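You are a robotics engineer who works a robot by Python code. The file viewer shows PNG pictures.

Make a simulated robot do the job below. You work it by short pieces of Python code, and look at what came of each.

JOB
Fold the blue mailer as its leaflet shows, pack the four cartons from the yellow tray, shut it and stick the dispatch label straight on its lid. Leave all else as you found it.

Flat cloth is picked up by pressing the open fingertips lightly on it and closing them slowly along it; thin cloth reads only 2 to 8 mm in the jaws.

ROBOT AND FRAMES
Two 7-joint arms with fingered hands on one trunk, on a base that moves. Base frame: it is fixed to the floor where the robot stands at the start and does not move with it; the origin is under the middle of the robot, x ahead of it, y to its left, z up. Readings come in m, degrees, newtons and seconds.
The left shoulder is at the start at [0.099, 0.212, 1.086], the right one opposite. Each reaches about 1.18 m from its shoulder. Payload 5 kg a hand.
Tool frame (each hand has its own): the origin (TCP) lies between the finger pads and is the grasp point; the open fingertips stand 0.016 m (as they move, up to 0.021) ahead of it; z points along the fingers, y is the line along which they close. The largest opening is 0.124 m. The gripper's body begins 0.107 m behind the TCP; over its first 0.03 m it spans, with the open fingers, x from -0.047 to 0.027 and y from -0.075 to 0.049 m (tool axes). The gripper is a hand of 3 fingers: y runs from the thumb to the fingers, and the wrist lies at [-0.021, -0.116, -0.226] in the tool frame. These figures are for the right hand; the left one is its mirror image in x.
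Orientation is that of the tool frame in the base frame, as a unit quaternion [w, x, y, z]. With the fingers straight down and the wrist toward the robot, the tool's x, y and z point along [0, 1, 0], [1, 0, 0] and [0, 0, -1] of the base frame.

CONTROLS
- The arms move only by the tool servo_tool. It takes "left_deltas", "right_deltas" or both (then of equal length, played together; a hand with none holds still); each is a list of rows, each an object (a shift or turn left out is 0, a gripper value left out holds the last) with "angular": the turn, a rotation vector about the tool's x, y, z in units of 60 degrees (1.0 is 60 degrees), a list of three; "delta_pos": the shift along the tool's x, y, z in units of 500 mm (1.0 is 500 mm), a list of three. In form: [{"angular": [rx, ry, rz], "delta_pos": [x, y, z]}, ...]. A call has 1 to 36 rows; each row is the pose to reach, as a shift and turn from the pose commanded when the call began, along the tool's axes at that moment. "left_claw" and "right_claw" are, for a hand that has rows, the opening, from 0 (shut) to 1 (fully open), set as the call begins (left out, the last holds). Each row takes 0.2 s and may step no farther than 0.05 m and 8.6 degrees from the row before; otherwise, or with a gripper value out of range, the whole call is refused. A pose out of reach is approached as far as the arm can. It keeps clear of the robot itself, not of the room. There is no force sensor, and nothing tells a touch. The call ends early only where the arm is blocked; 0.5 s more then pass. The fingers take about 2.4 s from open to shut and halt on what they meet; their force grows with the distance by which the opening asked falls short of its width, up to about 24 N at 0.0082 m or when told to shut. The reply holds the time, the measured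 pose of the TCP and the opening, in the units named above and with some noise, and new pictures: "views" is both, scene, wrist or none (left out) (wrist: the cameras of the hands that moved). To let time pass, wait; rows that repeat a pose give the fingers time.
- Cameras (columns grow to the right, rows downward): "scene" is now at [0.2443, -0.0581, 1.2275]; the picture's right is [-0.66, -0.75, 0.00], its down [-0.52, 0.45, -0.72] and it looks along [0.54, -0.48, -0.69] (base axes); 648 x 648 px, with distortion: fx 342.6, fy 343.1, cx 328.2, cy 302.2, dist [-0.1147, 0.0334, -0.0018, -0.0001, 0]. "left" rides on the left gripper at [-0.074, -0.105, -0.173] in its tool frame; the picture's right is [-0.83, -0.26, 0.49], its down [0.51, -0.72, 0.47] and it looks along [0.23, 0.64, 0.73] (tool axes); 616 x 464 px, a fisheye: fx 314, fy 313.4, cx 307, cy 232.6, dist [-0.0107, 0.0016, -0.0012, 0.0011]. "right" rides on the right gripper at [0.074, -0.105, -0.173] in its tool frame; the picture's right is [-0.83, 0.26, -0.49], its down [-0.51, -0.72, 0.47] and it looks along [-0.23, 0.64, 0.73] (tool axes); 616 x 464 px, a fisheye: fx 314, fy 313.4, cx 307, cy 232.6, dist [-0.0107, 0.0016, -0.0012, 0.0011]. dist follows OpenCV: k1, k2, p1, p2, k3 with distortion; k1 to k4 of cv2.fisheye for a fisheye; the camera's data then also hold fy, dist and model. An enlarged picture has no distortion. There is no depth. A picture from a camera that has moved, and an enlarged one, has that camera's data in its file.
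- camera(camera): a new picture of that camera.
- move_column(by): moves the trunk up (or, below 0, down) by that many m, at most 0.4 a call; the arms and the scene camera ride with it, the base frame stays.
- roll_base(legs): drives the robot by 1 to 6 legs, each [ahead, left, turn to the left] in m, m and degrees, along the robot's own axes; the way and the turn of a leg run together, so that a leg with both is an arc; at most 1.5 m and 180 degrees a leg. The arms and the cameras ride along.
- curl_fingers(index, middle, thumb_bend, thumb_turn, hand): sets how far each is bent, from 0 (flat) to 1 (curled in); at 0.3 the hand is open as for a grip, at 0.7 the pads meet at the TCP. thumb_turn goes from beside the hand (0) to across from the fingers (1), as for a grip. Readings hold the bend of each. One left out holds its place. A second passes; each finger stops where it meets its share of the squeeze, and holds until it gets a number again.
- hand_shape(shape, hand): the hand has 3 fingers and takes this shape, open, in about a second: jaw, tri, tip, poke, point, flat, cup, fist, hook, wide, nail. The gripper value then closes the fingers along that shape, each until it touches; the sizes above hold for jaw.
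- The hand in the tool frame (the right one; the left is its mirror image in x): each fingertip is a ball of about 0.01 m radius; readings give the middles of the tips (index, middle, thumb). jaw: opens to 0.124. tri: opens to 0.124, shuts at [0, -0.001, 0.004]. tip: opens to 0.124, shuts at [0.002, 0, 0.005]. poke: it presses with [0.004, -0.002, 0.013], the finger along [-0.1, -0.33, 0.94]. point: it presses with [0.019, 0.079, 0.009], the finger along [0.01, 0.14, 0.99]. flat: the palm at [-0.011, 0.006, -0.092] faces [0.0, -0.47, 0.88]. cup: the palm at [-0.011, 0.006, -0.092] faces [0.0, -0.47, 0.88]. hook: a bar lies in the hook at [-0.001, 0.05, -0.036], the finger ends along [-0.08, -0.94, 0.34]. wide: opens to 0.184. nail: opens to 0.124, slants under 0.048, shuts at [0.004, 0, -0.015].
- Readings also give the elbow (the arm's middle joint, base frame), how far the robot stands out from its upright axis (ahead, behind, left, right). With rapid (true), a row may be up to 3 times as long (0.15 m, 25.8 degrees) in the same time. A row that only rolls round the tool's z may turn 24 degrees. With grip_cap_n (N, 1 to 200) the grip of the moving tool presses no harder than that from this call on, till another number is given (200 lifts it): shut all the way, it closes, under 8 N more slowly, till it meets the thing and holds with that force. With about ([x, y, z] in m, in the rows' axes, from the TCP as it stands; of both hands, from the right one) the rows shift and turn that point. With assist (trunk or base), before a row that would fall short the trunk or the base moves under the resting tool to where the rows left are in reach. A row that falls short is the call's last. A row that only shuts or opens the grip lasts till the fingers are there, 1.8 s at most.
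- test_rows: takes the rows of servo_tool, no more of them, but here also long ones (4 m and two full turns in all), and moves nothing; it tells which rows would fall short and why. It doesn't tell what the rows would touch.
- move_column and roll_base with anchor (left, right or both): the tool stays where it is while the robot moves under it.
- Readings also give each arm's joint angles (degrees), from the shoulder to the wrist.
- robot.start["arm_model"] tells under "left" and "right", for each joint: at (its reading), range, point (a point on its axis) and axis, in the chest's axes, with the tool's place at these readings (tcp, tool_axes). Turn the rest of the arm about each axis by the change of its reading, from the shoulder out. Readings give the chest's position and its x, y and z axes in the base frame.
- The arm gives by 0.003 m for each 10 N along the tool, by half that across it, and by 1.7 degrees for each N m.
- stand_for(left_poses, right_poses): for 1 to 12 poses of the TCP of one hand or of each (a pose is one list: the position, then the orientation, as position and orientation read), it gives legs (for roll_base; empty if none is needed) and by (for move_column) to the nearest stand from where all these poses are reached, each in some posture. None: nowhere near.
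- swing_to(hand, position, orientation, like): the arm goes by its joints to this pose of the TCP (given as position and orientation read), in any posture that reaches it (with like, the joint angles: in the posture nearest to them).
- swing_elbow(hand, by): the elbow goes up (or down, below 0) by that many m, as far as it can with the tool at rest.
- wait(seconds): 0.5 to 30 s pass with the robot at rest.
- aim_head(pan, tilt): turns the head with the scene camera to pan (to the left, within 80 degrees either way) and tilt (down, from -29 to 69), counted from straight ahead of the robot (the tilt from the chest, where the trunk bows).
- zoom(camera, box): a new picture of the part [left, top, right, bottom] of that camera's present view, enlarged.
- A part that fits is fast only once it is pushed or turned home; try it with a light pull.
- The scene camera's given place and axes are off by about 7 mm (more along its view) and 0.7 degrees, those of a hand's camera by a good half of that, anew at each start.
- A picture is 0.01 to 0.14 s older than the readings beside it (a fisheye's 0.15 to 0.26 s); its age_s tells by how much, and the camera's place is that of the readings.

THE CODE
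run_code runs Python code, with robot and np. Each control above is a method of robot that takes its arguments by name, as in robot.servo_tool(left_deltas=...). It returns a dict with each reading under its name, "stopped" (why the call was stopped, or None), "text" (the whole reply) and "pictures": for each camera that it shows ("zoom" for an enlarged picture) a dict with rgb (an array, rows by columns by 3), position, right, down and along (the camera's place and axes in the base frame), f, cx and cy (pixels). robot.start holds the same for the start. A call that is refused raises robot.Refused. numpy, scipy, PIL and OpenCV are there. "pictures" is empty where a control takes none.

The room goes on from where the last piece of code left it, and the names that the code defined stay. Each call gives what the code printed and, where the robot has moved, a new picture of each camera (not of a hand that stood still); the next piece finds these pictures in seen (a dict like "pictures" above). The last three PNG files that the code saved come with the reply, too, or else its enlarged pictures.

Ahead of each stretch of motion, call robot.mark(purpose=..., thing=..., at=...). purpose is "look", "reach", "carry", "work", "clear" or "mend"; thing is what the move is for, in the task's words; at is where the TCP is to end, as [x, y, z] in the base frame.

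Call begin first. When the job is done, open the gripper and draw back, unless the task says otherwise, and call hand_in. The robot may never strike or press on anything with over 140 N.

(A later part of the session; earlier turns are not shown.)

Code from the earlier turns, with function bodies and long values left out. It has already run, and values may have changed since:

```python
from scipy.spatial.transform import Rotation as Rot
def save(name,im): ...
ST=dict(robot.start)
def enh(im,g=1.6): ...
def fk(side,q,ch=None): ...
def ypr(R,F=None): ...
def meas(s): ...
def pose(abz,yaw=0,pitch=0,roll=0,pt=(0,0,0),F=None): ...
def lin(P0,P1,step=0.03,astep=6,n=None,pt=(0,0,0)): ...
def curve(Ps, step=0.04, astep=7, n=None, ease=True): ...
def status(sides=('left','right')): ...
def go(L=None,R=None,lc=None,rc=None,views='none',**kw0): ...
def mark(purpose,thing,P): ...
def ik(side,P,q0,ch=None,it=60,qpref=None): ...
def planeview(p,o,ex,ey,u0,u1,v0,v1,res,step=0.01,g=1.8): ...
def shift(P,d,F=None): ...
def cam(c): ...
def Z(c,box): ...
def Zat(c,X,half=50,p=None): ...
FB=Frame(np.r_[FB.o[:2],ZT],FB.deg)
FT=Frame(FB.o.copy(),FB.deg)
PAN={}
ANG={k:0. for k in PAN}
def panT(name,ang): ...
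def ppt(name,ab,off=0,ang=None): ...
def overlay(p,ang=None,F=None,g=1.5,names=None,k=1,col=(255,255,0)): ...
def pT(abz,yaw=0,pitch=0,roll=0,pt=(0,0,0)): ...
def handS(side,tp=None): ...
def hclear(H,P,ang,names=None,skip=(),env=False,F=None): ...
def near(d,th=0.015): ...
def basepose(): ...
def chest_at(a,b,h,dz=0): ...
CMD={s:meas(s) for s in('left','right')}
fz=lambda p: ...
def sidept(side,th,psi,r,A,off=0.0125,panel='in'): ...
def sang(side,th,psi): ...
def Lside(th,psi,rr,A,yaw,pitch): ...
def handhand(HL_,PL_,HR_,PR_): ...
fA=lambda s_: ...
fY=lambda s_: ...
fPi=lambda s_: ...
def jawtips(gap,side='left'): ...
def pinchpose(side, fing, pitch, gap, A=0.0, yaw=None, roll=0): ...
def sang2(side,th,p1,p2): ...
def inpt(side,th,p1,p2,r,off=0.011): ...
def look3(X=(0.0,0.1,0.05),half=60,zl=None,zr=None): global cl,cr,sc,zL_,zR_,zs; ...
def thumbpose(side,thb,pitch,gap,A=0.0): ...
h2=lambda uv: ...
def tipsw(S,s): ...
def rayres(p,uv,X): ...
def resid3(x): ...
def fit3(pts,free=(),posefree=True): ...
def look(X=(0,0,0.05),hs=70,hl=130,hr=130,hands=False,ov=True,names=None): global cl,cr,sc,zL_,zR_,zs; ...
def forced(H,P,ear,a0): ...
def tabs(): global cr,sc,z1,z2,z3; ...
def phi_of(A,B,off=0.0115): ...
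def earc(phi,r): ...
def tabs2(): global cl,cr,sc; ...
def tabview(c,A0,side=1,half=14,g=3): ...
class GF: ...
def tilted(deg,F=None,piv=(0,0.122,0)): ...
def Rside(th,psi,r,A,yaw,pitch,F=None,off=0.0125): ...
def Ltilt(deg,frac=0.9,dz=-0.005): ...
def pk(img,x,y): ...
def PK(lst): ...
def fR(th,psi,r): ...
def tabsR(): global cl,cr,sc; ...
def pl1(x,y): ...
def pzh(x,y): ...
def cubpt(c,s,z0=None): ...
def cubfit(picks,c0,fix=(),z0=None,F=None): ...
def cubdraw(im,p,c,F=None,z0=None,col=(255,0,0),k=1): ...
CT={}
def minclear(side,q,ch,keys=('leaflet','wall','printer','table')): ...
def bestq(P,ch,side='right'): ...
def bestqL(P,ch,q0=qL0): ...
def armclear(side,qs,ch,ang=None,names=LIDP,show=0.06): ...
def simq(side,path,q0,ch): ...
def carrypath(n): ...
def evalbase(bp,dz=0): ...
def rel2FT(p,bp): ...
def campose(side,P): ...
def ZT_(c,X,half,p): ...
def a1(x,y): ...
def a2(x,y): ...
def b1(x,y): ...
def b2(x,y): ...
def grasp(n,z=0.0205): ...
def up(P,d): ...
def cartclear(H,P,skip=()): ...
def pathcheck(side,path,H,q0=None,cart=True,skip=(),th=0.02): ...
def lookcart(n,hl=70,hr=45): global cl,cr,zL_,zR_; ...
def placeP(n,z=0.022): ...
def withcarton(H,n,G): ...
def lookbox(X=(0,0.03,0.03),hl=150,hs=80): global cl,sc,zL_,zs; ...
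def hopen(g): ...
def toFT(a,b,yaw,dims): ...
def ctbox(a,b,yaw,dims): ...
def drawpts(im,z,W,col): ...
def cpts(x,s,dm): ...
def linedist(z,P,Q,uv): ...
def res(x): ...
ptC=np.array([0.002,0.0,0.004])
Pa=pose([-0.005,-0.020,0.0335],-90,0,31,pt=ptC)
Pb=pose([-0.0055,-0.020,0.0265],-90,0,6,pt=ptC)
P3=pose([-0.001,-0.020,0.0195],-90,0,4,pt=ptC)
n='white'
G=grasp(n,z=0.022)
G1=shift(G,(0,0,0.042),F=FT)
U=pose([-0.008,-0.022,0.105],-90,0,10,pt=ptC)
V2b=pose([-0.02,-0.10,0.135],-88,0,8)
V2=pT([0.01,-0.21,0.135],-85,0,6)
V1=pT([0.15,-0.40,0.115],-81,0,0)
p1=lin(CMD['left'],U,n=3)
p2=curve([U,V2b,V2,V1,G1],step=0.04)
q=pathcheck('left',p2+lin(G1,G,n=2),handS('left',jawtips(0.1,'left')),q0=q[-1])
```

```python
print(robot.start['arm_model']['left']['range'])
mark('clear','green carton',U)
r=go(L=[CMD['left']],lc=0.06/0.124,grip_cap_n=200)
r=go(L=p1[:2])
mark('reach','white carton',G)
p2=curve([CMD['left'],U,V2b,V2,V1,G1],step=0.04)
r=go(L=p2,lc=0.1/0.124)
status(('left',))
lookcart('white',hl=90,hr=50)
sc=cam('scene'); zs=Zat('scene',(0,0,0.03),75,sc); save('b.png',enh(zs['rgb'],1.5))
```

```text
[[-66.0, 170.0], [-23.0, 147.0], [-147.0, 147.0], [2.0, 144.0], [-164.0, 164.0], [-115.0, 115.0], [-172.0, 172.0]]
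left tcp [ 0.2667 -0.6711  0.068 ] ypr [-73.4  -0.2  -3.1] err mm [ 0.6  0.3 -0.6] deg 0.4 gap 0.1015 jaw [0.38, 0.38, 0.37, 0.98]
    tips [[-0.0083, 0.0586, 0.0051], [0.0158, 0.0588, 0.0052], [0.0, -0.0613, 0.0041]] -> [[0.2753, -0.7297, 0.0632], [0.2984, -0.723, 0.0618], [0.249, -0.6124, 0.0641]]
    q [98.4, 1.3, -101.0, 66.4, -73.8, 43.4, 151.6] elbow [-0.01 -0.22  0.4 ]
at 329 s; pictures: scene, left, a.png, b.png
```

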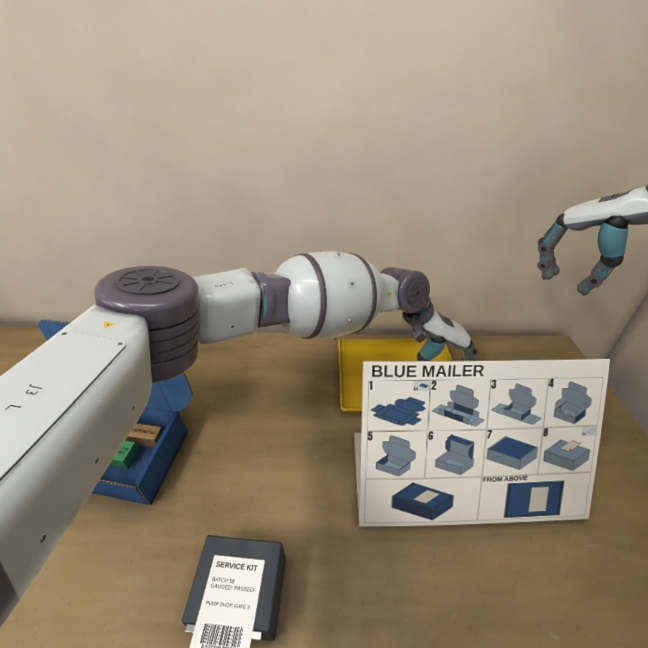

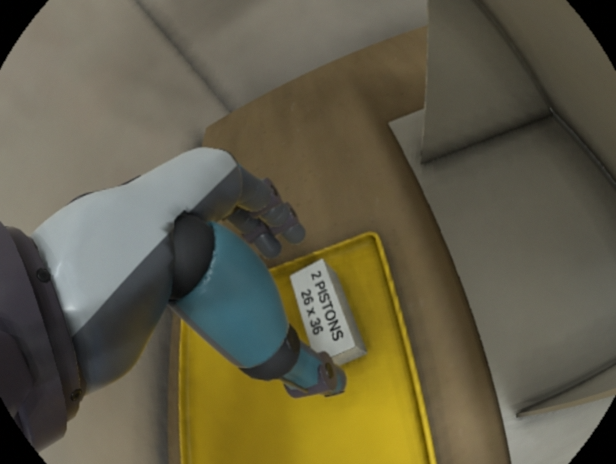

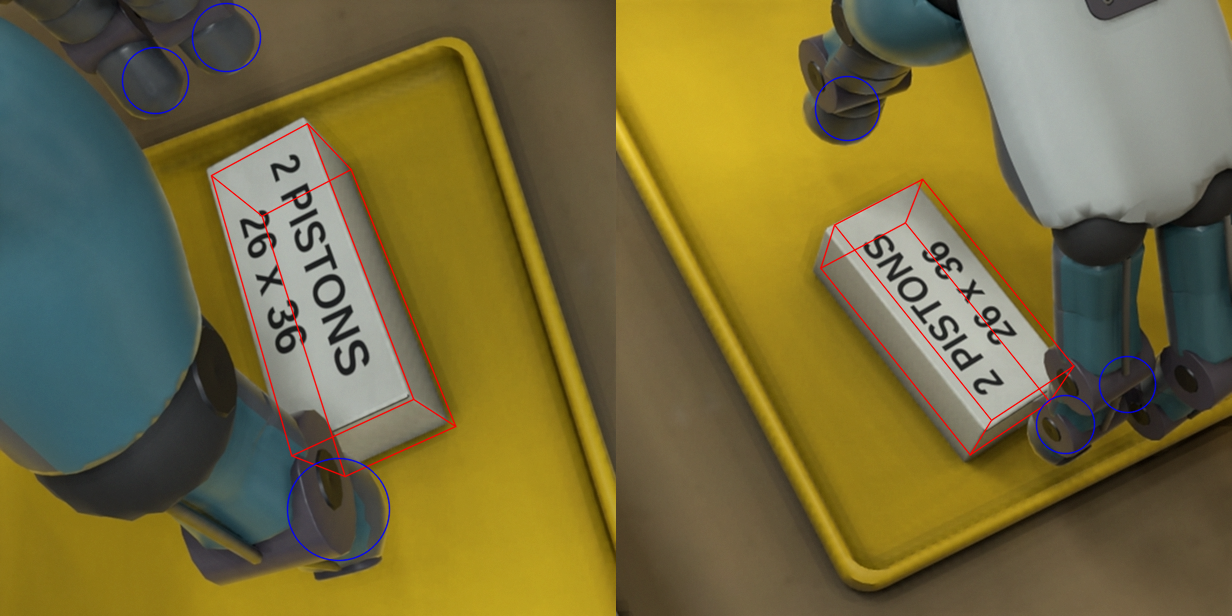

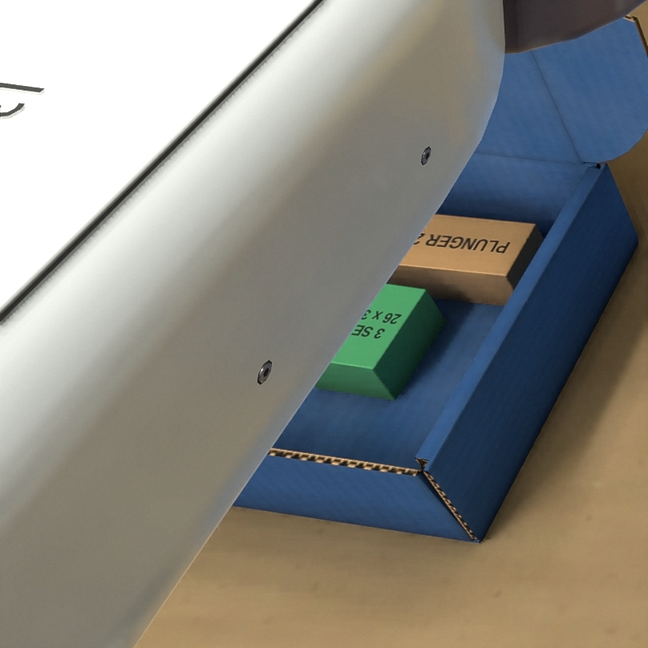

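```python
r=go(L=lin(CMD['left'],G,n=3),lc=0.095/0.124)
r=go(L=[G],lc=0)
status(('left',))
lookcart('white',hl=100,hr=50)
```

```text
left tcp [ 0.2689 -0.6721  0.0247] ypr [-73.2  -0.2  -3.1] err mm [ 2.7 -0.7 -1.9] deg 0.3 gap 0.0784 jaw [0.44, 0.44, 0.45, 0.99]
    tips [[-0.009, 0.0489, 0.0047], [0.0148, 0.0497, 0.0051], [-0.0007, -0.0464, 0.0036]] -> [[0.2741, -0.7216, 0.0203], [0.2971, -0.7155, 0.0186], [0.2546, -0.6279, 0.0213]]
    q [95.2, 0.3, -101.7, 63.5, -74.3, 41.8, 149.1] elbow [-0.02 -0.24  0.38]
at 331 s; pictures: scene, left, a.png
```

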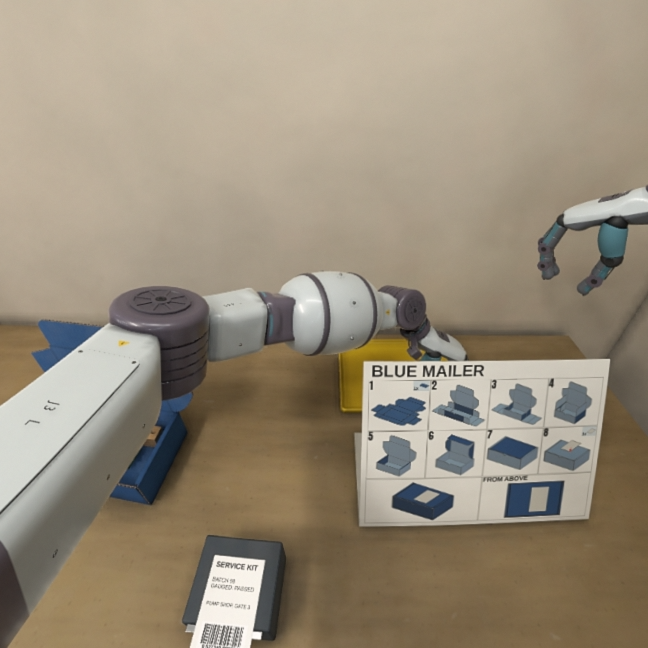

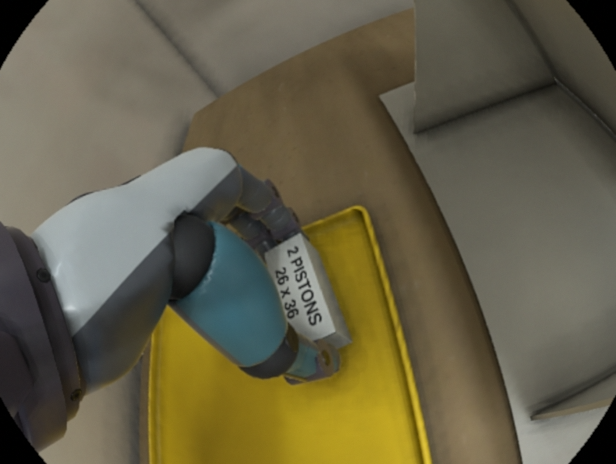

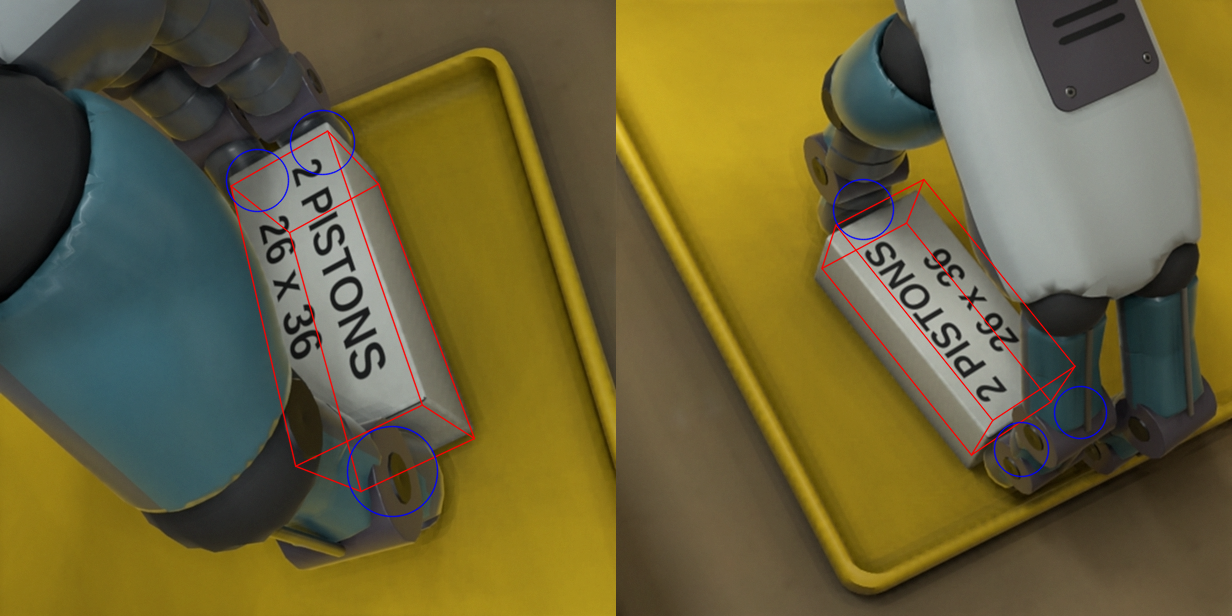

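```python
n='white'; Gm=meas('left'); ct=CT[n].copy(); ct[1]-=0.0015; CT[n]=ct
Ct=np.array([(FT.w(cubpt(ct,(sx,sy,sz)))-Gm[0])@Gm[1] for sx in(-1,1) for sy in(-1,1) for sz in(0,1)])
ptW=Ct.mean(0); print(ptW)
H=withcarton(handS('left'),n,Gm)
for b in(-0.026,-0.02,-0.014):
  for pit in(0,3):
    PL=pose([-0.045,b,0.003+0.0164],-90,pit,-2,pt=ptW)
    Ho=handS('left',jawtips(0.092,'left')); d=hclear(Ho,PL,ANG,env=True); d.update(cartclear(Ho,PL,skip=(n,))); print(b,pit,near(d,0.015))
PL=pose([-0.045,-0.02,0.0200],-90,0,-2,pt=ptW)
print(FB.l(Ct@PL[1].T+PL[0]).round(4))
U=shift(CMD['left'],(0,0.003,0.045),F=FT)
V1=pT([0.14,-0.40,0.115],-81,0,-1); V2=pT([0.0,-0.21,0.135],-85,0,2); V2b=pose([-0.04,-0.10,0.13],-88,0,0)
V3=shift(PL,(0,0,0.085))
path=curve([CMD['left'],U,V1,V2,V2b,V3],step=0.04)
q=pathcheck('left',path,H,skip=(n,)); q=pathcheck('left',lin(V3,PL,n=4),H,q0=q[-1],skip=(n,))
```

```text
[-0.0006  0.      0.0054]
-0.026 0 {'base': (0.0065, 'midT'), 'feR': (0.0073, 'mid1'), 'outR': (0.0111, 'mid1'), 'spR': (0.0052, 'mid1'), 'inR': (0.0051, 'mid1'), 'table': (0.0095, 'midT'), 'inA': (0.0046, 'thbT')}
-0.026 3 {'base': (0.0037, 'thbT'), 'feR': (0.0104, 'mid1'), 'outR': (0.0144, 'mid1'), 'spR': (0.0084, 'mid1'), 'inR': (0.0084, 'mid1'), 'table': (0.0067, 'thbT'), 'inA': (0.0038, 'thb2')}
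-0.02 0 {'base': (0.0065, 'midT'), 'feR': (0.0132, 'mid1'), 'spR': (0.0112, 'mid1'), 'inR': (0.0111, 'mid1'), 'table': (0.0095, 'midT'), 'inA': (-0.0014, 'thbT')}
-0.02 3 {'base': (0.0037, 'thbT'), 'spR': (0.0143, 'mid1'), 'inR': (0.0143, 'mid1'), 'table': (0.0067, 'thbT'), 'inA': (-0.0021, 'thb2')}
-0.014 0 {'base': (0.0065, 'midT'), 'table': (0.0095, 'midT'), 'inA': (-0.0072, 'thb2')}
-0.014 3 {'base': (0.0037, 'thbT'), 'table': (0.0067, 'thbT'), 'inA': (-0.0077, 'thb2')}
[[-0.0607  0.0198  0.0032]
 [-0.0613  0.0199  0.0359]
 [-0.0288  0.0198  0.0038]
 [-0.0295  0.02    0.0366]
 [-0.0605 -0.06    0.0034]
 [-0.0612 -0.0598  0.0362]
 [-0.0287 -0.0599  0.0041]
 [-0.0293 -0.0598  0.0368]]
23 rows ik 0.0 qend [ 103.   76. -103.  103.  -56.   69.   94.] |q6|min 42.0 
  hand {} 
  arm {'tuck': (0.024, 'flange', 16), 'duR': (0.048, 'heel', 15), 'leaflet': (0.031, 'cam', 4)}
4 rows ik 0.0 qend [  97.   73. -106.   99.  -56.   62.   88.] |q6|min 62.0 
  hand {'base': (0.0002, 'carton', 3), 'front': (0.0154, 'idxT', 3), 'feR': (0.0149, 'mid1', 3), 'outR': (0.019, 'mid1', 3), 'spR': (0.0131, 'mid1', 3), 'inR': (0.013, 'mid1', 3), 'table': (0.0032, 'carton', 3), 'inA': (0.0059, 'thb2', 3), 'inG': (0.0063, 'carton', 2)} 
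  arm {'lid': (0.025, 'arm0.00', 3), 'tuck': (0.021, 'arm0.00', 1), 'duL': (0.028, 'arm0.00', 3)}
at 331 s; pictures: none, as the robot has not moved
```

```python
PL=pose([-0.045,-0.025,0.0200],-90,1,-2,pt=ptW); V3=shift(PL,(0,0,0.082))
path=curve([CMD['left'],U,V1,V2,V2b,V3],step=0.04)
mark('carry','white carton',PL)
r=go(L=path)
status(('left',))
cl=cam('left'); sc=cam('scene'); zL_=Zat('left',(-0.03,-0.02,0.04),140,cl); zs=Zat('scene',(-0.03,-0.02,0.04),65,sc); Pm=meas('left')
ims=[]
for z in(zL_,zs):
    im=overlay(z,g=1.5,names=['base','front','spR']); im=np.ascontiguousarray(im)
    for k in('inA','inB','inG'): cubdraw(im,z,CT[k])
    drawpts(im,z,Ct@Pm[1].T+Pm[0],(255,128,0)); drawpts(im,z,Ct@PL[1].T+PL[0],(0,255,255)); ims.append(im[:616])
save('a.png',np.hstack(ims))
```

```text
left tcp [-0.0435 -0.0234  0.1073] ypr [-89.9   1.4  -2. ] err mm [ 0.7  1.4 -0. ] deg 0.4 gap 0.0745 jaw [0.44, 0.44, 0.47, 0.99]
    tips [[-0.009, 0.0489, 0.0047], [0.0162, 0.0492, 0.0049], [-0.0007, -0.0464, 0.0036]] -> [[-0.0525, -0.0724, 0.1041], [-0.0274, -0.0727, 0.103], [-0.0444, 0.0229, 0.1026]]
    q [103.4, 76.1, -103.8, 103.2, -54.6, 68.6, 92.9] elbow [-0.43  0.18  0.46]
at 336 s; pictures: scene, left, a.png
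```

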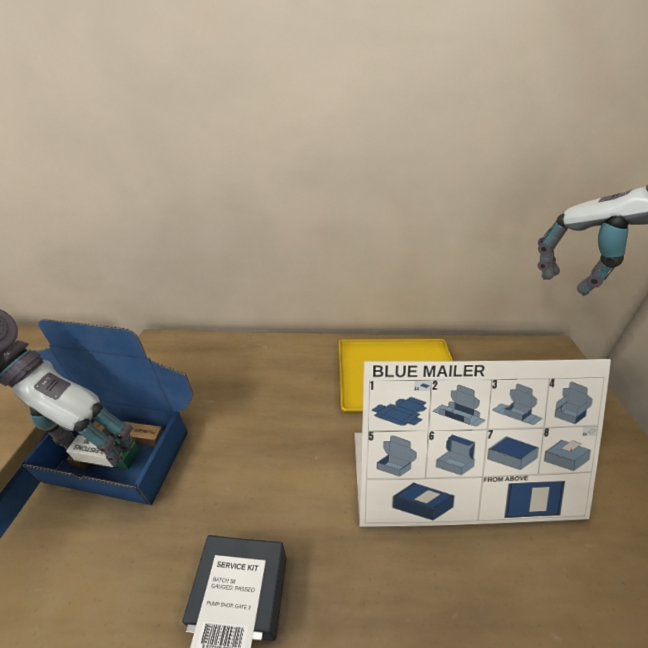

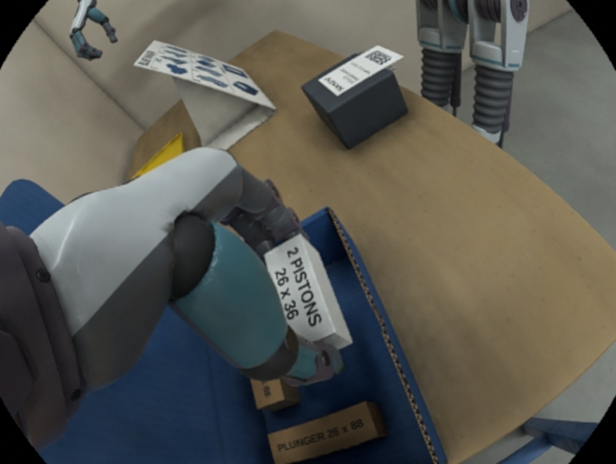

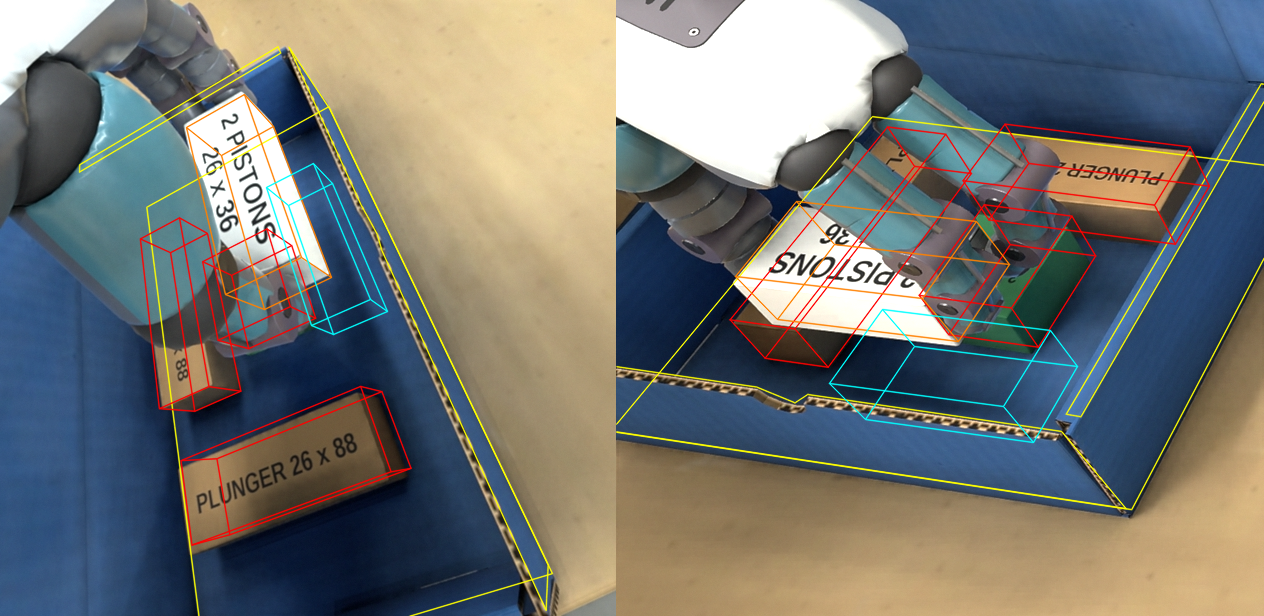

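```python
PL=pose([-0.0465,-0.0255,0.0200],-90,1,-2,pt=ptW)
r=go(L=curve([CMD['left'],PL],step=0.025,n=4)+[PL])
status(('left',))
e=(meas('left')[0]-PL[0])[2]; print('dz',e)
if e<0.004:
    U=shift(PL,(0,0,0.095))
    mark('clear','white carton',U)
    r=go(L=[PL],lc=0.091/0.124)
    r=go(L=lin(PL,U,n=3))
    status(('left',))
lookbox((-0.02,-0.0,0.03),hl=170,hs=75)
```

```text
left tcp [-0.0445 -0.0249  0.0271] ypr [-89.9   1.   -2. ] err mm [1.2 0.5 1.8] deg 0.1 gap 0.0745 jaw [0.44, 0.44, 0.47, 0.99]
    tips [[-0.009, 0.0489, 0.0047], [0.0162, 0.0492, 0.0049], [-0.0007, -0.0464, 0.0036]] -> [[-0.0535, -0.0739, 0.0236], [-0.0284, -0.0741, 0.0225], [-0.0454, 0.0214, 0.0227]]
    q [96.1, 73.1, -104.9, 99.4, -55.5, 62.5, 87.9] elbow [-0.41  0.17  0.44]
dz 0.0017768892558369664
left tcp [-0.045  -0.0262  0.1224] ypr [-89.8   1.   -1.9] err mm [ 0.7 -0.8  2.1] deg 0.2 gap 0.0918 jaw [0.41, 0.4, 0.41, 0.99]
    tips [[-0.0075, 0.0549, 0.0041], [0.0159, 0.0549, 0.0053], [-0.0002, -0.0566, 0.0043]] -> [[-0.0524, -0.0812, 0.1195], [-0.0291, -0.0811, 0.1175], [-0.0455, 0.0303, 0.1171]]
    q [103.9, 76.8, -102.4, 104.3, -55.2, 69.7, 94.5] elbow [-0.43  0.18  0.46]
at 340 s; pictures: scene, left, a.png
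```

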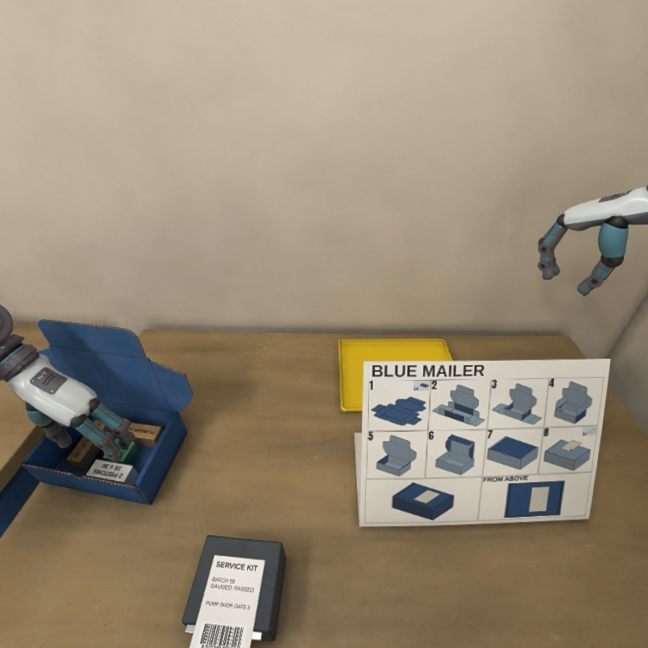

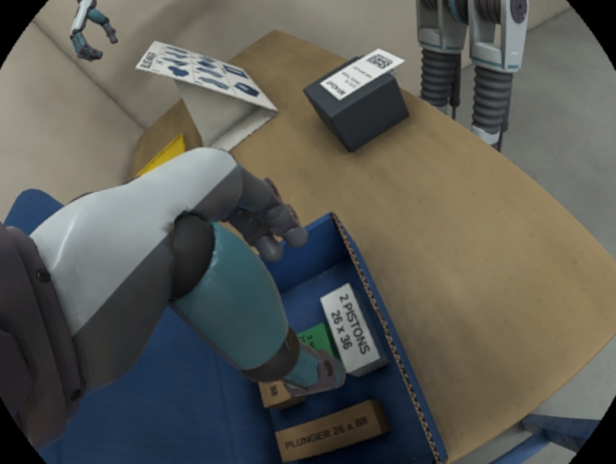

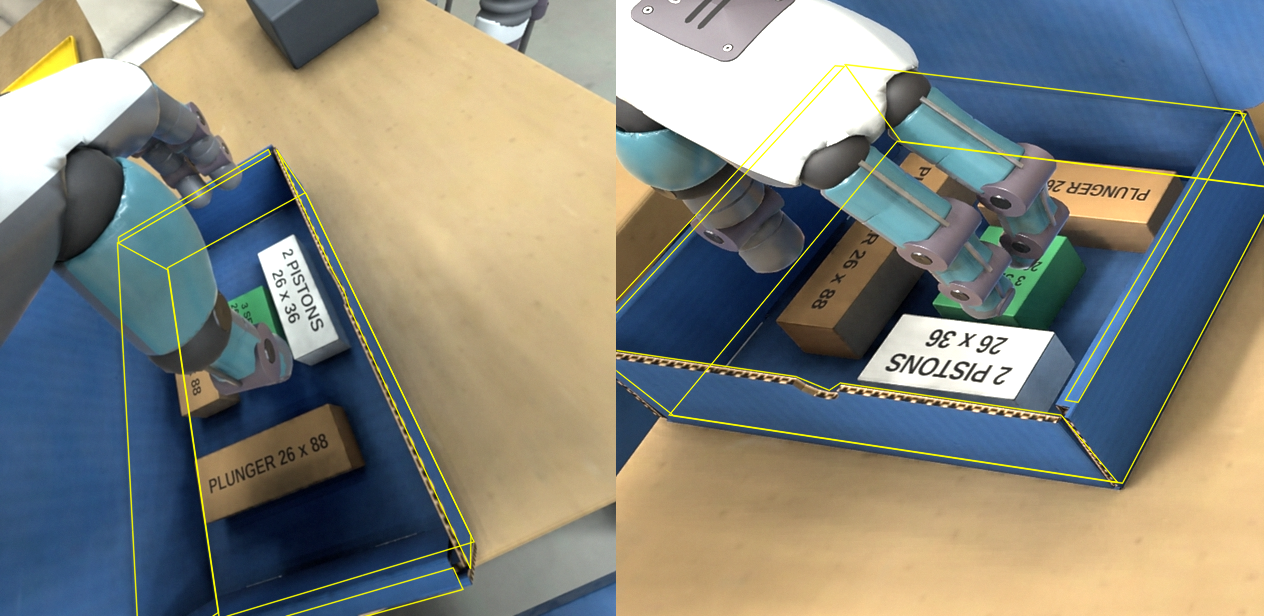

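```python
CT.pop('white',None); CT['inW']=ctbox(-0.0455,-0.025,90,(0.080,0.032,0.033))
z1=Z('scene',[420,418,540,538]); z2=Z('scene',[490,410,610,530]); z3=Z('scene',[170,528,290,648])
save('a.png',np.hstack([z1['rgb'],z2['rgb']])); 
z4=Z('left',[295,35,425,165]); save('b.png',np.hstack([z3['rgb'][:616],enh(z4['rgb'],1.2)]))
z5=Z('scene',[422,425,486,489]); z6=Z('scene',[540,420,604,484]); save('c.png',np.hstack([z5['rgb'],z6['rgb']]))
```

```text
at 340 s; pictures: a.png, b.png, c.png
```

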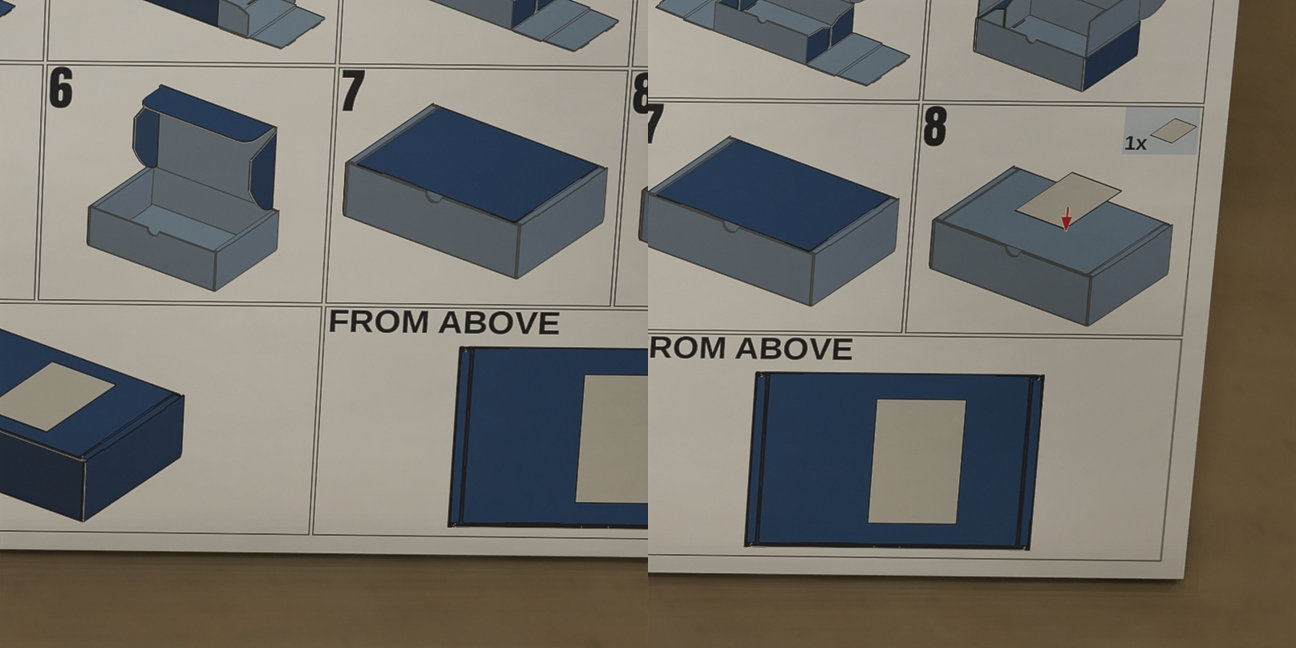

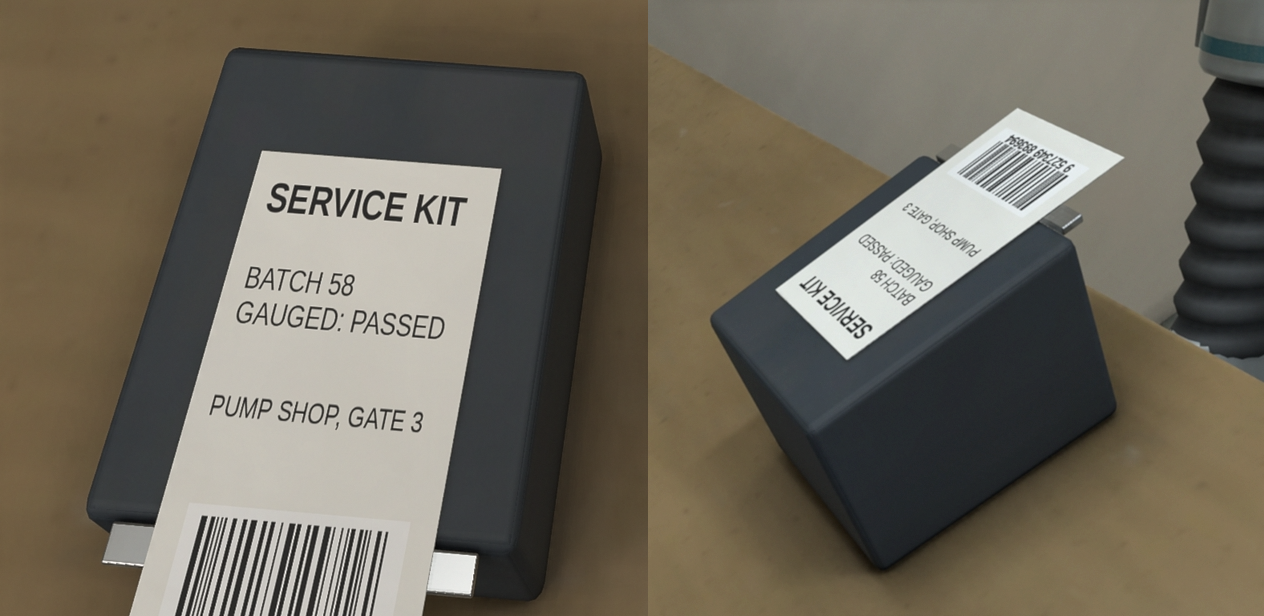

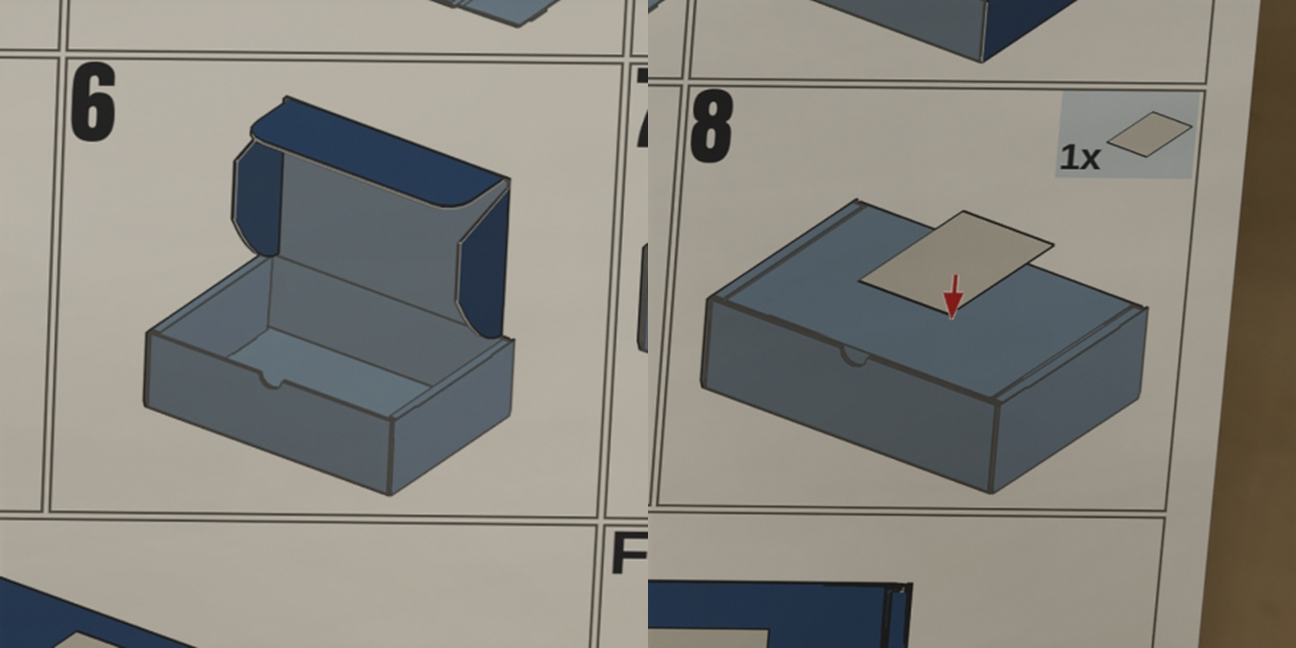

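```python
sc=cam('scene'); zs=Zat('scene',(0.079,-0.02,0.17),95,sc)
z2=Zat('scene',(0.079,-0.135,0.15),45,sc)
o=FB.w(ppt('lid',(0.1525,-0.1095),0.0015)); 
ex=FB.R@np.array([0,-1,0.]); ey=-(FB.w(ppt('lid',(0.2525,0)))-FB.w(ppt('lid',(0.1525,0))))/0.1
save('a.png',overlay(zs,g=1.6,names=['lid','tuck','duL','duR','back','spR']))
save('b.png',planeview(z2,o,ex,ey,-0.03,0.08,-0.18,0.02,0.00025))
```

```text
at 340 s; pictures: a.png, b.png
```

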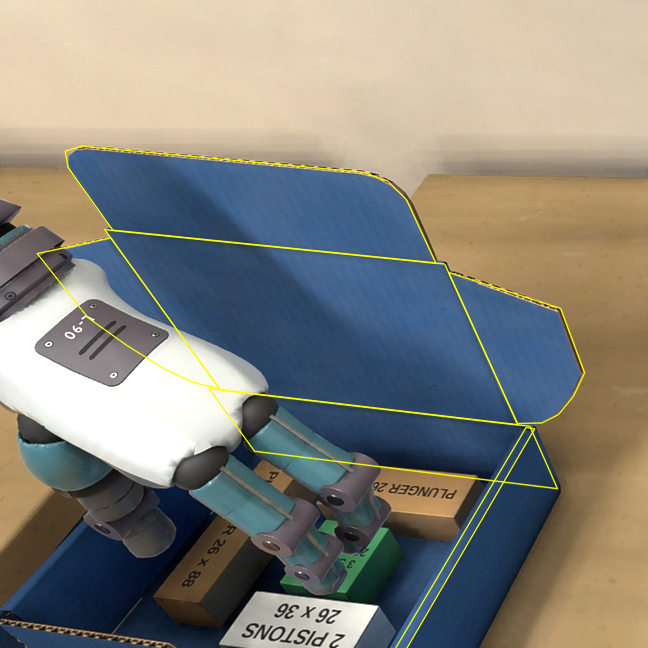

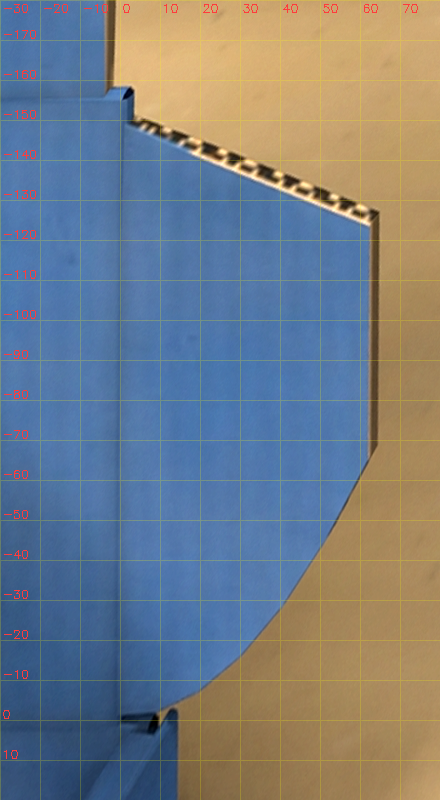

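```python
pts=[(0.0015+0.1525,0),(0.1555,0.01),(0.1605,0.02),(0.1695,0.03),(0.1815,0.041),(0.1985,0.052),(0.2185,0.0625),(0.2765,0.0625),(0.3015,0)]
PAN['duL']=('lid',(0,0.1095),(0,1),[(a,0.1095+d) for a,d in pts]); PAN['duR']=('lid',(0,-0.1095),(0,-1),[(a,-0.1095-d) for a,d in pts])
def angs(phi=None,th=None,tk=None,thR=None):
    a=dict(ANG)
    if phi is not None: a['lid']=phi
    if th is not None: a['duL']=th; a['duR']=th if thR is None else thR
    if tk is not None: a['tuck']=tk
    return a
def flapP(side,phi,th,al=60,d=0.040,h=0.112,psi=0,pit=0,gap=0.003,off=0,back=0):
    nm='duL' if side=='left' else 'duR'; sg=1 if side=='left' else -1
    R,tt=panT(nm,angs(phi,th)); u=R@np.array([0,sg,0.]); v=R[:,0]; nn=R[:,2]
    p=R@np.array([0.1525+h,sg*(0.1095+d),off])+tt
    z=-(np.cos(np.radians(al))*u+np.sin(np.radians(al))*v); y=nn; x=np.cross(y,z)
    Rt=np.c_[x,y,z]@Rot.from_euler('x',pit,degrees=True).as_matrix()
    Rt=Rot.from_rotvec(v*np.radians(psi)*sg).as_matrix()@Rt
    Rw=FB.R@Rt; pt=np.array([0.002*sg,0,0.0045+back])
    return (FB.w(p)-Rw@pt,Rw)
P=flapP('left',0,0); print(FB.l(P[0]),ypr(P[1])); P=flapP('left',0,90); print(FB.l(P[0]),ypr(P[1]));P=flapP('right',40,90); print(FB.l(P[0]),ypr(P[1]))
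def flappath(side,al,n=10,m=5,ph=42,**k): return [flapP(side,0,t_,al,**k) for t_ in np.linspace(0,93,n)]+[flapP(side,p_,93,al,**k) for p_ in np.linspace(0,ph,m+1)[1:]]
np.set_printoptions(linewidth=200,suppress=True)
for bA in(-0.55,-0.65):
  bp=FT.l(FB.w([bA,0,0])); ch=chest_at(bp[0],bp[1],-6)
  for al in(45,60,75):
    pa=flappath('left',al)
    q0,_=ik('left',pa[9],ST['left_joint angles'],ch)
    qb,w=simq('left',pa[:10][::-1],q0,ch); qf,w2=simq('left',pa[10:],q0,ch)
    print(bA,al,round(w,4),round(w2,4),qb[-1].round(0),q0.round(0),qf[-1].round(0),'q6min',np.abs(np.r_[qb,qf][:,5]).min().round(0))
```

```text
[0.076  0.1535 0.1899] [180.      -0.8976  30.    ]
[0.0321 0.1095 0.1892] [-90.      -0.      30.8976]
[-0.0306 -0.1095  0.133 ] [ 90.      -0.     -70.8976]
-0.55 45 0.0001 0.0 [102.  49. -96.  88. -39.  90.  18.] [  92.   64.  -92.  137. -147.   40.  172.] [  -3.   34.  -18.  137. -164.   14.  100.] q6min 14.0
-0.55 60 0.0001 0.1107 [106.  45. -98.  90. -47.  92.  31.] [ 108.   62. -103.  131. -119.   37.  165.] [  78.   69.  -86.  143. -164.   37.  172.] q6min 32.0
-0.55 75 0.0001 0.0002 [107.  41. -97.  90. -54.  97.  44.] [ 112.   58. -105.  124.  -92.   40.  152.] [  26.   57.  -38.  143. -163.   41.  147.] q6min 35.0
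-0.65 45 0.0001 0.0001 [101.  38. -93.  66. -40. 100.  13.] [ 100.   58.  -98.  123. -138.   32.  166.] [  12.   35.  -23.  127. -164.   15.  107.] q6min 15.0
-0.65 60 0.0001 0.0916 [104.  35. -94.  68. -48. 101.  24.] [ 112.   55. -106.  117. -106.   32.  152.] [  83.   63.  -89.  130. -164.   30.  172.] q6min 30.0
-0.65 75 0.0002 0.0001 [106.  31. -95.  69. -56. 105.  35.] [ 112.   51. -104.  108.  -80.   40.  138.] [  56.   60.  -64.  131. -164.   34.  161.] q6min 29.0
at 340 s; pictures: none, as the robot has not moved
```

```python
bp0=basepose(); print(bp0)
bt=FT.l(FB.w([-0.63,0.0,0])); bt=np.array([bt[0],bt[1],-6.0]); print(bt)
qL=np.array(ST['left_joint angles']); PLn=meas('left')
for s in np.linspace(0,1,11)[1:]:
    b=bp0+(bt-bp0)*s; ch=chest_at(*b); qL,er=ik('left',PLn,qL,ch)
    Pr=fk('right',ST['right_joint angles'],ch)
    if round(s*10)%2==0: print(b.round(2),qL.round(0),round(er,4),FT.l(Pr[0]).round(2),armclear('left',[qL],ch,show=0.04),armclear('right',[ST['right_joint angles']],ch,show=0.1))
chB=chest_at(*bt); qLB=qL.copy(); PrB=fk('right',ST['right_joint angles'],chB)[:2]; print(FB.l(PrB[0]),ypr(PrB[1]))
def chk(side,path,angl,H,q0,ch,th=0.012,skip=(),ret=False):
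    q,w=simq(side,path,q0,ch); best={}
    for i,P in enumerate(path):
        d=hclear(H if not callable(H) else H(i),P,angl[i] if isinstance(angl,list) else angl,env=True,skip=skip)
        for k,v in d.items():
            if k not in best or v[0]<best[k][0]: best[k]=(v[0],v[1],i)
    print(side,len(path),'rows ik',round(w,4),'q0',q[0].round(0),'qend',q[-1].round(0),'|q6|',np.abs(q[:,5]).min().round(0),np.abs(q[:,5]).max().round(0),'|q5|',np.abs(q[:,4]).max().round(0),'|q7|',np.abs(q[:,6]).max().round(0),'dq',np.abs(np.diff(q,axis=0)).max().round(0) if len(q)>1 else 0,'\n    ',near(best,th)); return q
for side,q0 in(('left',qLB),('right',ST['right_joint angles'])):
  for al in(60,70,80):
    pa=flappath(side,al,n=12,m=6,ph=40); an=[angs(0,t_) for t_ in np.linspace(0,93,12)]+[angs(p_,93) for p_ in np.linspace(0,40,7)[1:]]
    P0=PLn if side=='left' else PrB
    qa,_=simq(side,lin(P0,pa[0]),q0,chB)
    print(al,round(_,4),end=' '); chk(side,pa,an,handS(side,jawtips(0.003,side)),qa[-1],chB)
```

```text
[-0.5482 -0.3164  5.82  ]
[-0.6474  0.2091 -6.    ]
[-0.57 -0.21  3.46] [ 104.   73. -103.  111.  -58.   62.  106.] 0.0 [ 0.09 -0.63  0.36] {'tuck': (0.035, 'arm0.00', 0)} {}
[-0.59 -0.11  1.09] [ 104.   66. -104.  115.  -63.   55.  118.] 0.0 [ 0.05 -0.55  0.36] {'tuck': (0.035, 'arm0.00', 0)} {}
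[-0.61 -0.   -1.27] [ 105.   58. -104.  116.  -68.   49.  130.] 0.0 [ 0.01 -0.48  0.36] {'tuck': (0.035, 'arm0.00', 0)} {}
[-0.63  0.1  -3.64] [ 106.   49. -105.  113.  -72.   44.  141.] 0.0 [-0.03 -0.4   0.36] {'tuck': (0.035, 'arm0.00', 0)} {}
[-0.65  0.21 -6.  ] [ 106.   39. -105.  108.  -75.   41.  149.] 0.0 [-0.07 -0.31  0.36] {'tuck': (0.035, 'arm0.00', 0)} {}
[-0.0005 -0.4604  0.3583] [30.1014 -0.0911 -0.0553]
60 0.0 left 18 rows ik 0.0002 q0 [ 99.  37. -85.  73. -53. 103.  29.] qend [  22.   46.  -31.  133. -164.   32.  129.] |q6| 32.0 103.0 |q5| 164.0 |q7| 172.0 dq 30.0 
     {'duL': (-0.0, 'thbT', 0)}
70 0.0 left 18 rows ik 0.0369 q0 [102.  35. -89.  73. -57. 104.  35.] qend [  77.   64.  -84.  133. -164.   33.  172.] |q6| 33.0 104.0 |q5| 164.0 |q7| 172.0 dq 17.0 
     {'duL': (-0.0, 'thbT', 0)}
80 0.0 left 18 rows ik 0.0001 q0 [105.  32. -93.  73. -60. 106.  41.] qend [  76.   63.  -84.  133. -160.   34.  172.] |q6| 32.0 106.0 |q5| 160.0 |q7| 172.0 dq 17.0 
     {'duL': (0.0, 'thbT', 0)}
60 0.0 right 18 rows ik 0.0001 q0 [  92.   36.  -73.   73.  120. -108. -147.] qend [ 51.  61. -67. 134. -16. -33.  -3.] |q6| 33.0 108.0 |q5| 122.0 |q7| 147.0 dq 17.0 
     {'duR': (-0.0, 'thbT', 0)}
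70 0.0 right 18 rows ik 0.0001 q0 [  94.   34.  -76.   74.  116. -110. -141.] qend [ 61.  62. -73. 134.   3. -35.  -7.] |q6| 35.0 110.0 |q5| 118.0 |q7| 141.0 dq 15.0 
     {'duR': (-0.0, 'thbT', 0)}
80 0.0 right 18 rows ik 0.0 q0 [  96.   32.  -78.   74.  112. -113. -135.] qend [ 70.  63. -77. 133.  22. -36. -13.] |q6| 36.0 113.0 |q5| 116.0 |q7| 135.0 dq 15.0 
     {'duR': (-0.0, 'thbT', 0)}
at 340 s; pictures: none, as the robot has not moved
```

```python
def trybase(a,b,h,alL=85,alR=62,ph=38):
    bt=FT.l(FB.w([a,b,0])); bt=np.array([bt[0],bt[1],h]); qL=np.array(ST['left_joint angles'])
    for s in np.linspace(0,1,11)[1:]: qL,er=ik('left',PLn,qL,chest_at(*(bp0+(bt-bp0)*s)))
    ch=chest_at(*bt); Pr=fk('right',ST['right_joint angles'],ch)[:2]; print('base',a,b,h)
    an=[angs(0,t_) for t_ in np.linspace(0,93,12)]+[angs(p_,93) for p_ in np.linspace(0,ph,7)[1:]]
    for side,q0,P0,al in(('left',qL,PLn,alL),('right',ST['right_joint angles'],Pr,alR)):
        pa=flappath(side,al,n=12,m=6,ph=ph); qa,_=simq(side,lin(P0,pa[0]),q0,ch)
        chk(side,pa,an,handS(side,jawtips(0.003,side)),qa[-1],ch,th=0.02)
trybase(-0.63,-0.05,-6); trybase(-0.68,-0.05,-6); trybase(-0.66,-0.08,0); trybase(-0.66,0,-6)
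```

```text
base -0.63 -0.05 -6
left 18 rows ik 0.0001 q0 [107.  34. -96.  74. -62. 108.  40.] qend [  95.   69. -101.  130. -145.   26.  168.] |q6| 26.0 108.0 |q5| 145.0 |q7| 168.0 dq 18.0 
     {'lid': (0.0149, 'midT', 11), 'tuck': (0.0116, 'palm', 11), 'duL': (0.0, 'idxT', 0)}
right 18 rows ik 0.0001 q0 [  93.   32.  -74.   73.  119. -106. -143.] qend [ 60.  55. -75. 134.  -9. -41.  -5.] |q6| 41.0 106.0 |q5| 120.0 |q7| 143.0 dq 16.0 
     {'lid': (0.0161, 'midT', 11), 'duR': (-0.0, 'thbT', 0)}
base -0.68 -0.05 -6
left 18 rows ik 0.0001 q0 [107.  28. -97.  61. -63. 111.  34.] qend [  97.   65. -101.  124. -137.   24.  162.] |q6| 24.0 111.0 |q5| 137.0 |q7| 162.0 dq 18.0 
     {'lid': (0.0149, 'midT', 11), 'tuck': (0.0116, 'palm', 11), 'duL': (0.0, 'idxT', 0)}
right 18 rows ik 0.0001 q0 [  95.   27.  -74.   61.  117. -109. -149.] qend [ 62.  53. -73. 128.  -3. -37.  -8.] |q6| 37.0 109.0 |q5| 119.0 |q7| 149.0 dq 16.0 
     {'lid': (0.0161, 'midT', 11), 'duR': (-0.0, 'thbT', 0)}
base -0.66 -0.08 0
left 18 rows ik 0.0001 q0 [107.  24. -98.  60. -64. 112.  32.] qend [  98.   62. -102.  123. -130.   22.  154.] |q6| 22.0 112.0 |q5| 130.0 |q7| 154.0 dq 18.0 
     {'lid': (0.0149, 'midT', 11), 'tuck': (0.0116, 'palm', 11), 'duL': (0.0, 'idxT', 0)}
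right 18 rows ik 0.0001 q0 [  92.   36.  -73.   71.  120. -105. -143.] qend [ 62.  57. -76. 132. -11. -43.   0.] |q6| 43.0 105.0 |q5| 121.0 |q7| 143.0 dq 16.0 
     {'lid': (0.0161, 'midT', 11), 'duR': (-0.0, 'thbT', 0)}
base -0.66 0 -6
left 18 rows ik 0.0001 q0 [106.  27. -96.  66. -62. 109.  40.] qend [  95.   61.  -99.  127. -147.   30.  172.] |q6| 29.0 109.0 |q5| 147.0 |q7| 172.0 dq 17.0 
     {'lid': (0.0149, 'midT', 11), 'tuck': (0.0116, 'palm', 11), 'duL': (0.0, 'idxT', 0)}
right 18 rows ik 0.0001 q0 [  94.   33.  -74.   66.  118. -110. -149.] qend [ 57.  60. -69. 130.  -4. -32.  -8.] |q6| 32.0 110.0 |q5| 120.0 |q7| 149.0 dq 16.0 
     {'lid': (0.0161, 'midT', 11), 'duR': (-0.0, 'thbT', 0)}
at 340 s; pictures: none, as the robot has not moved
```

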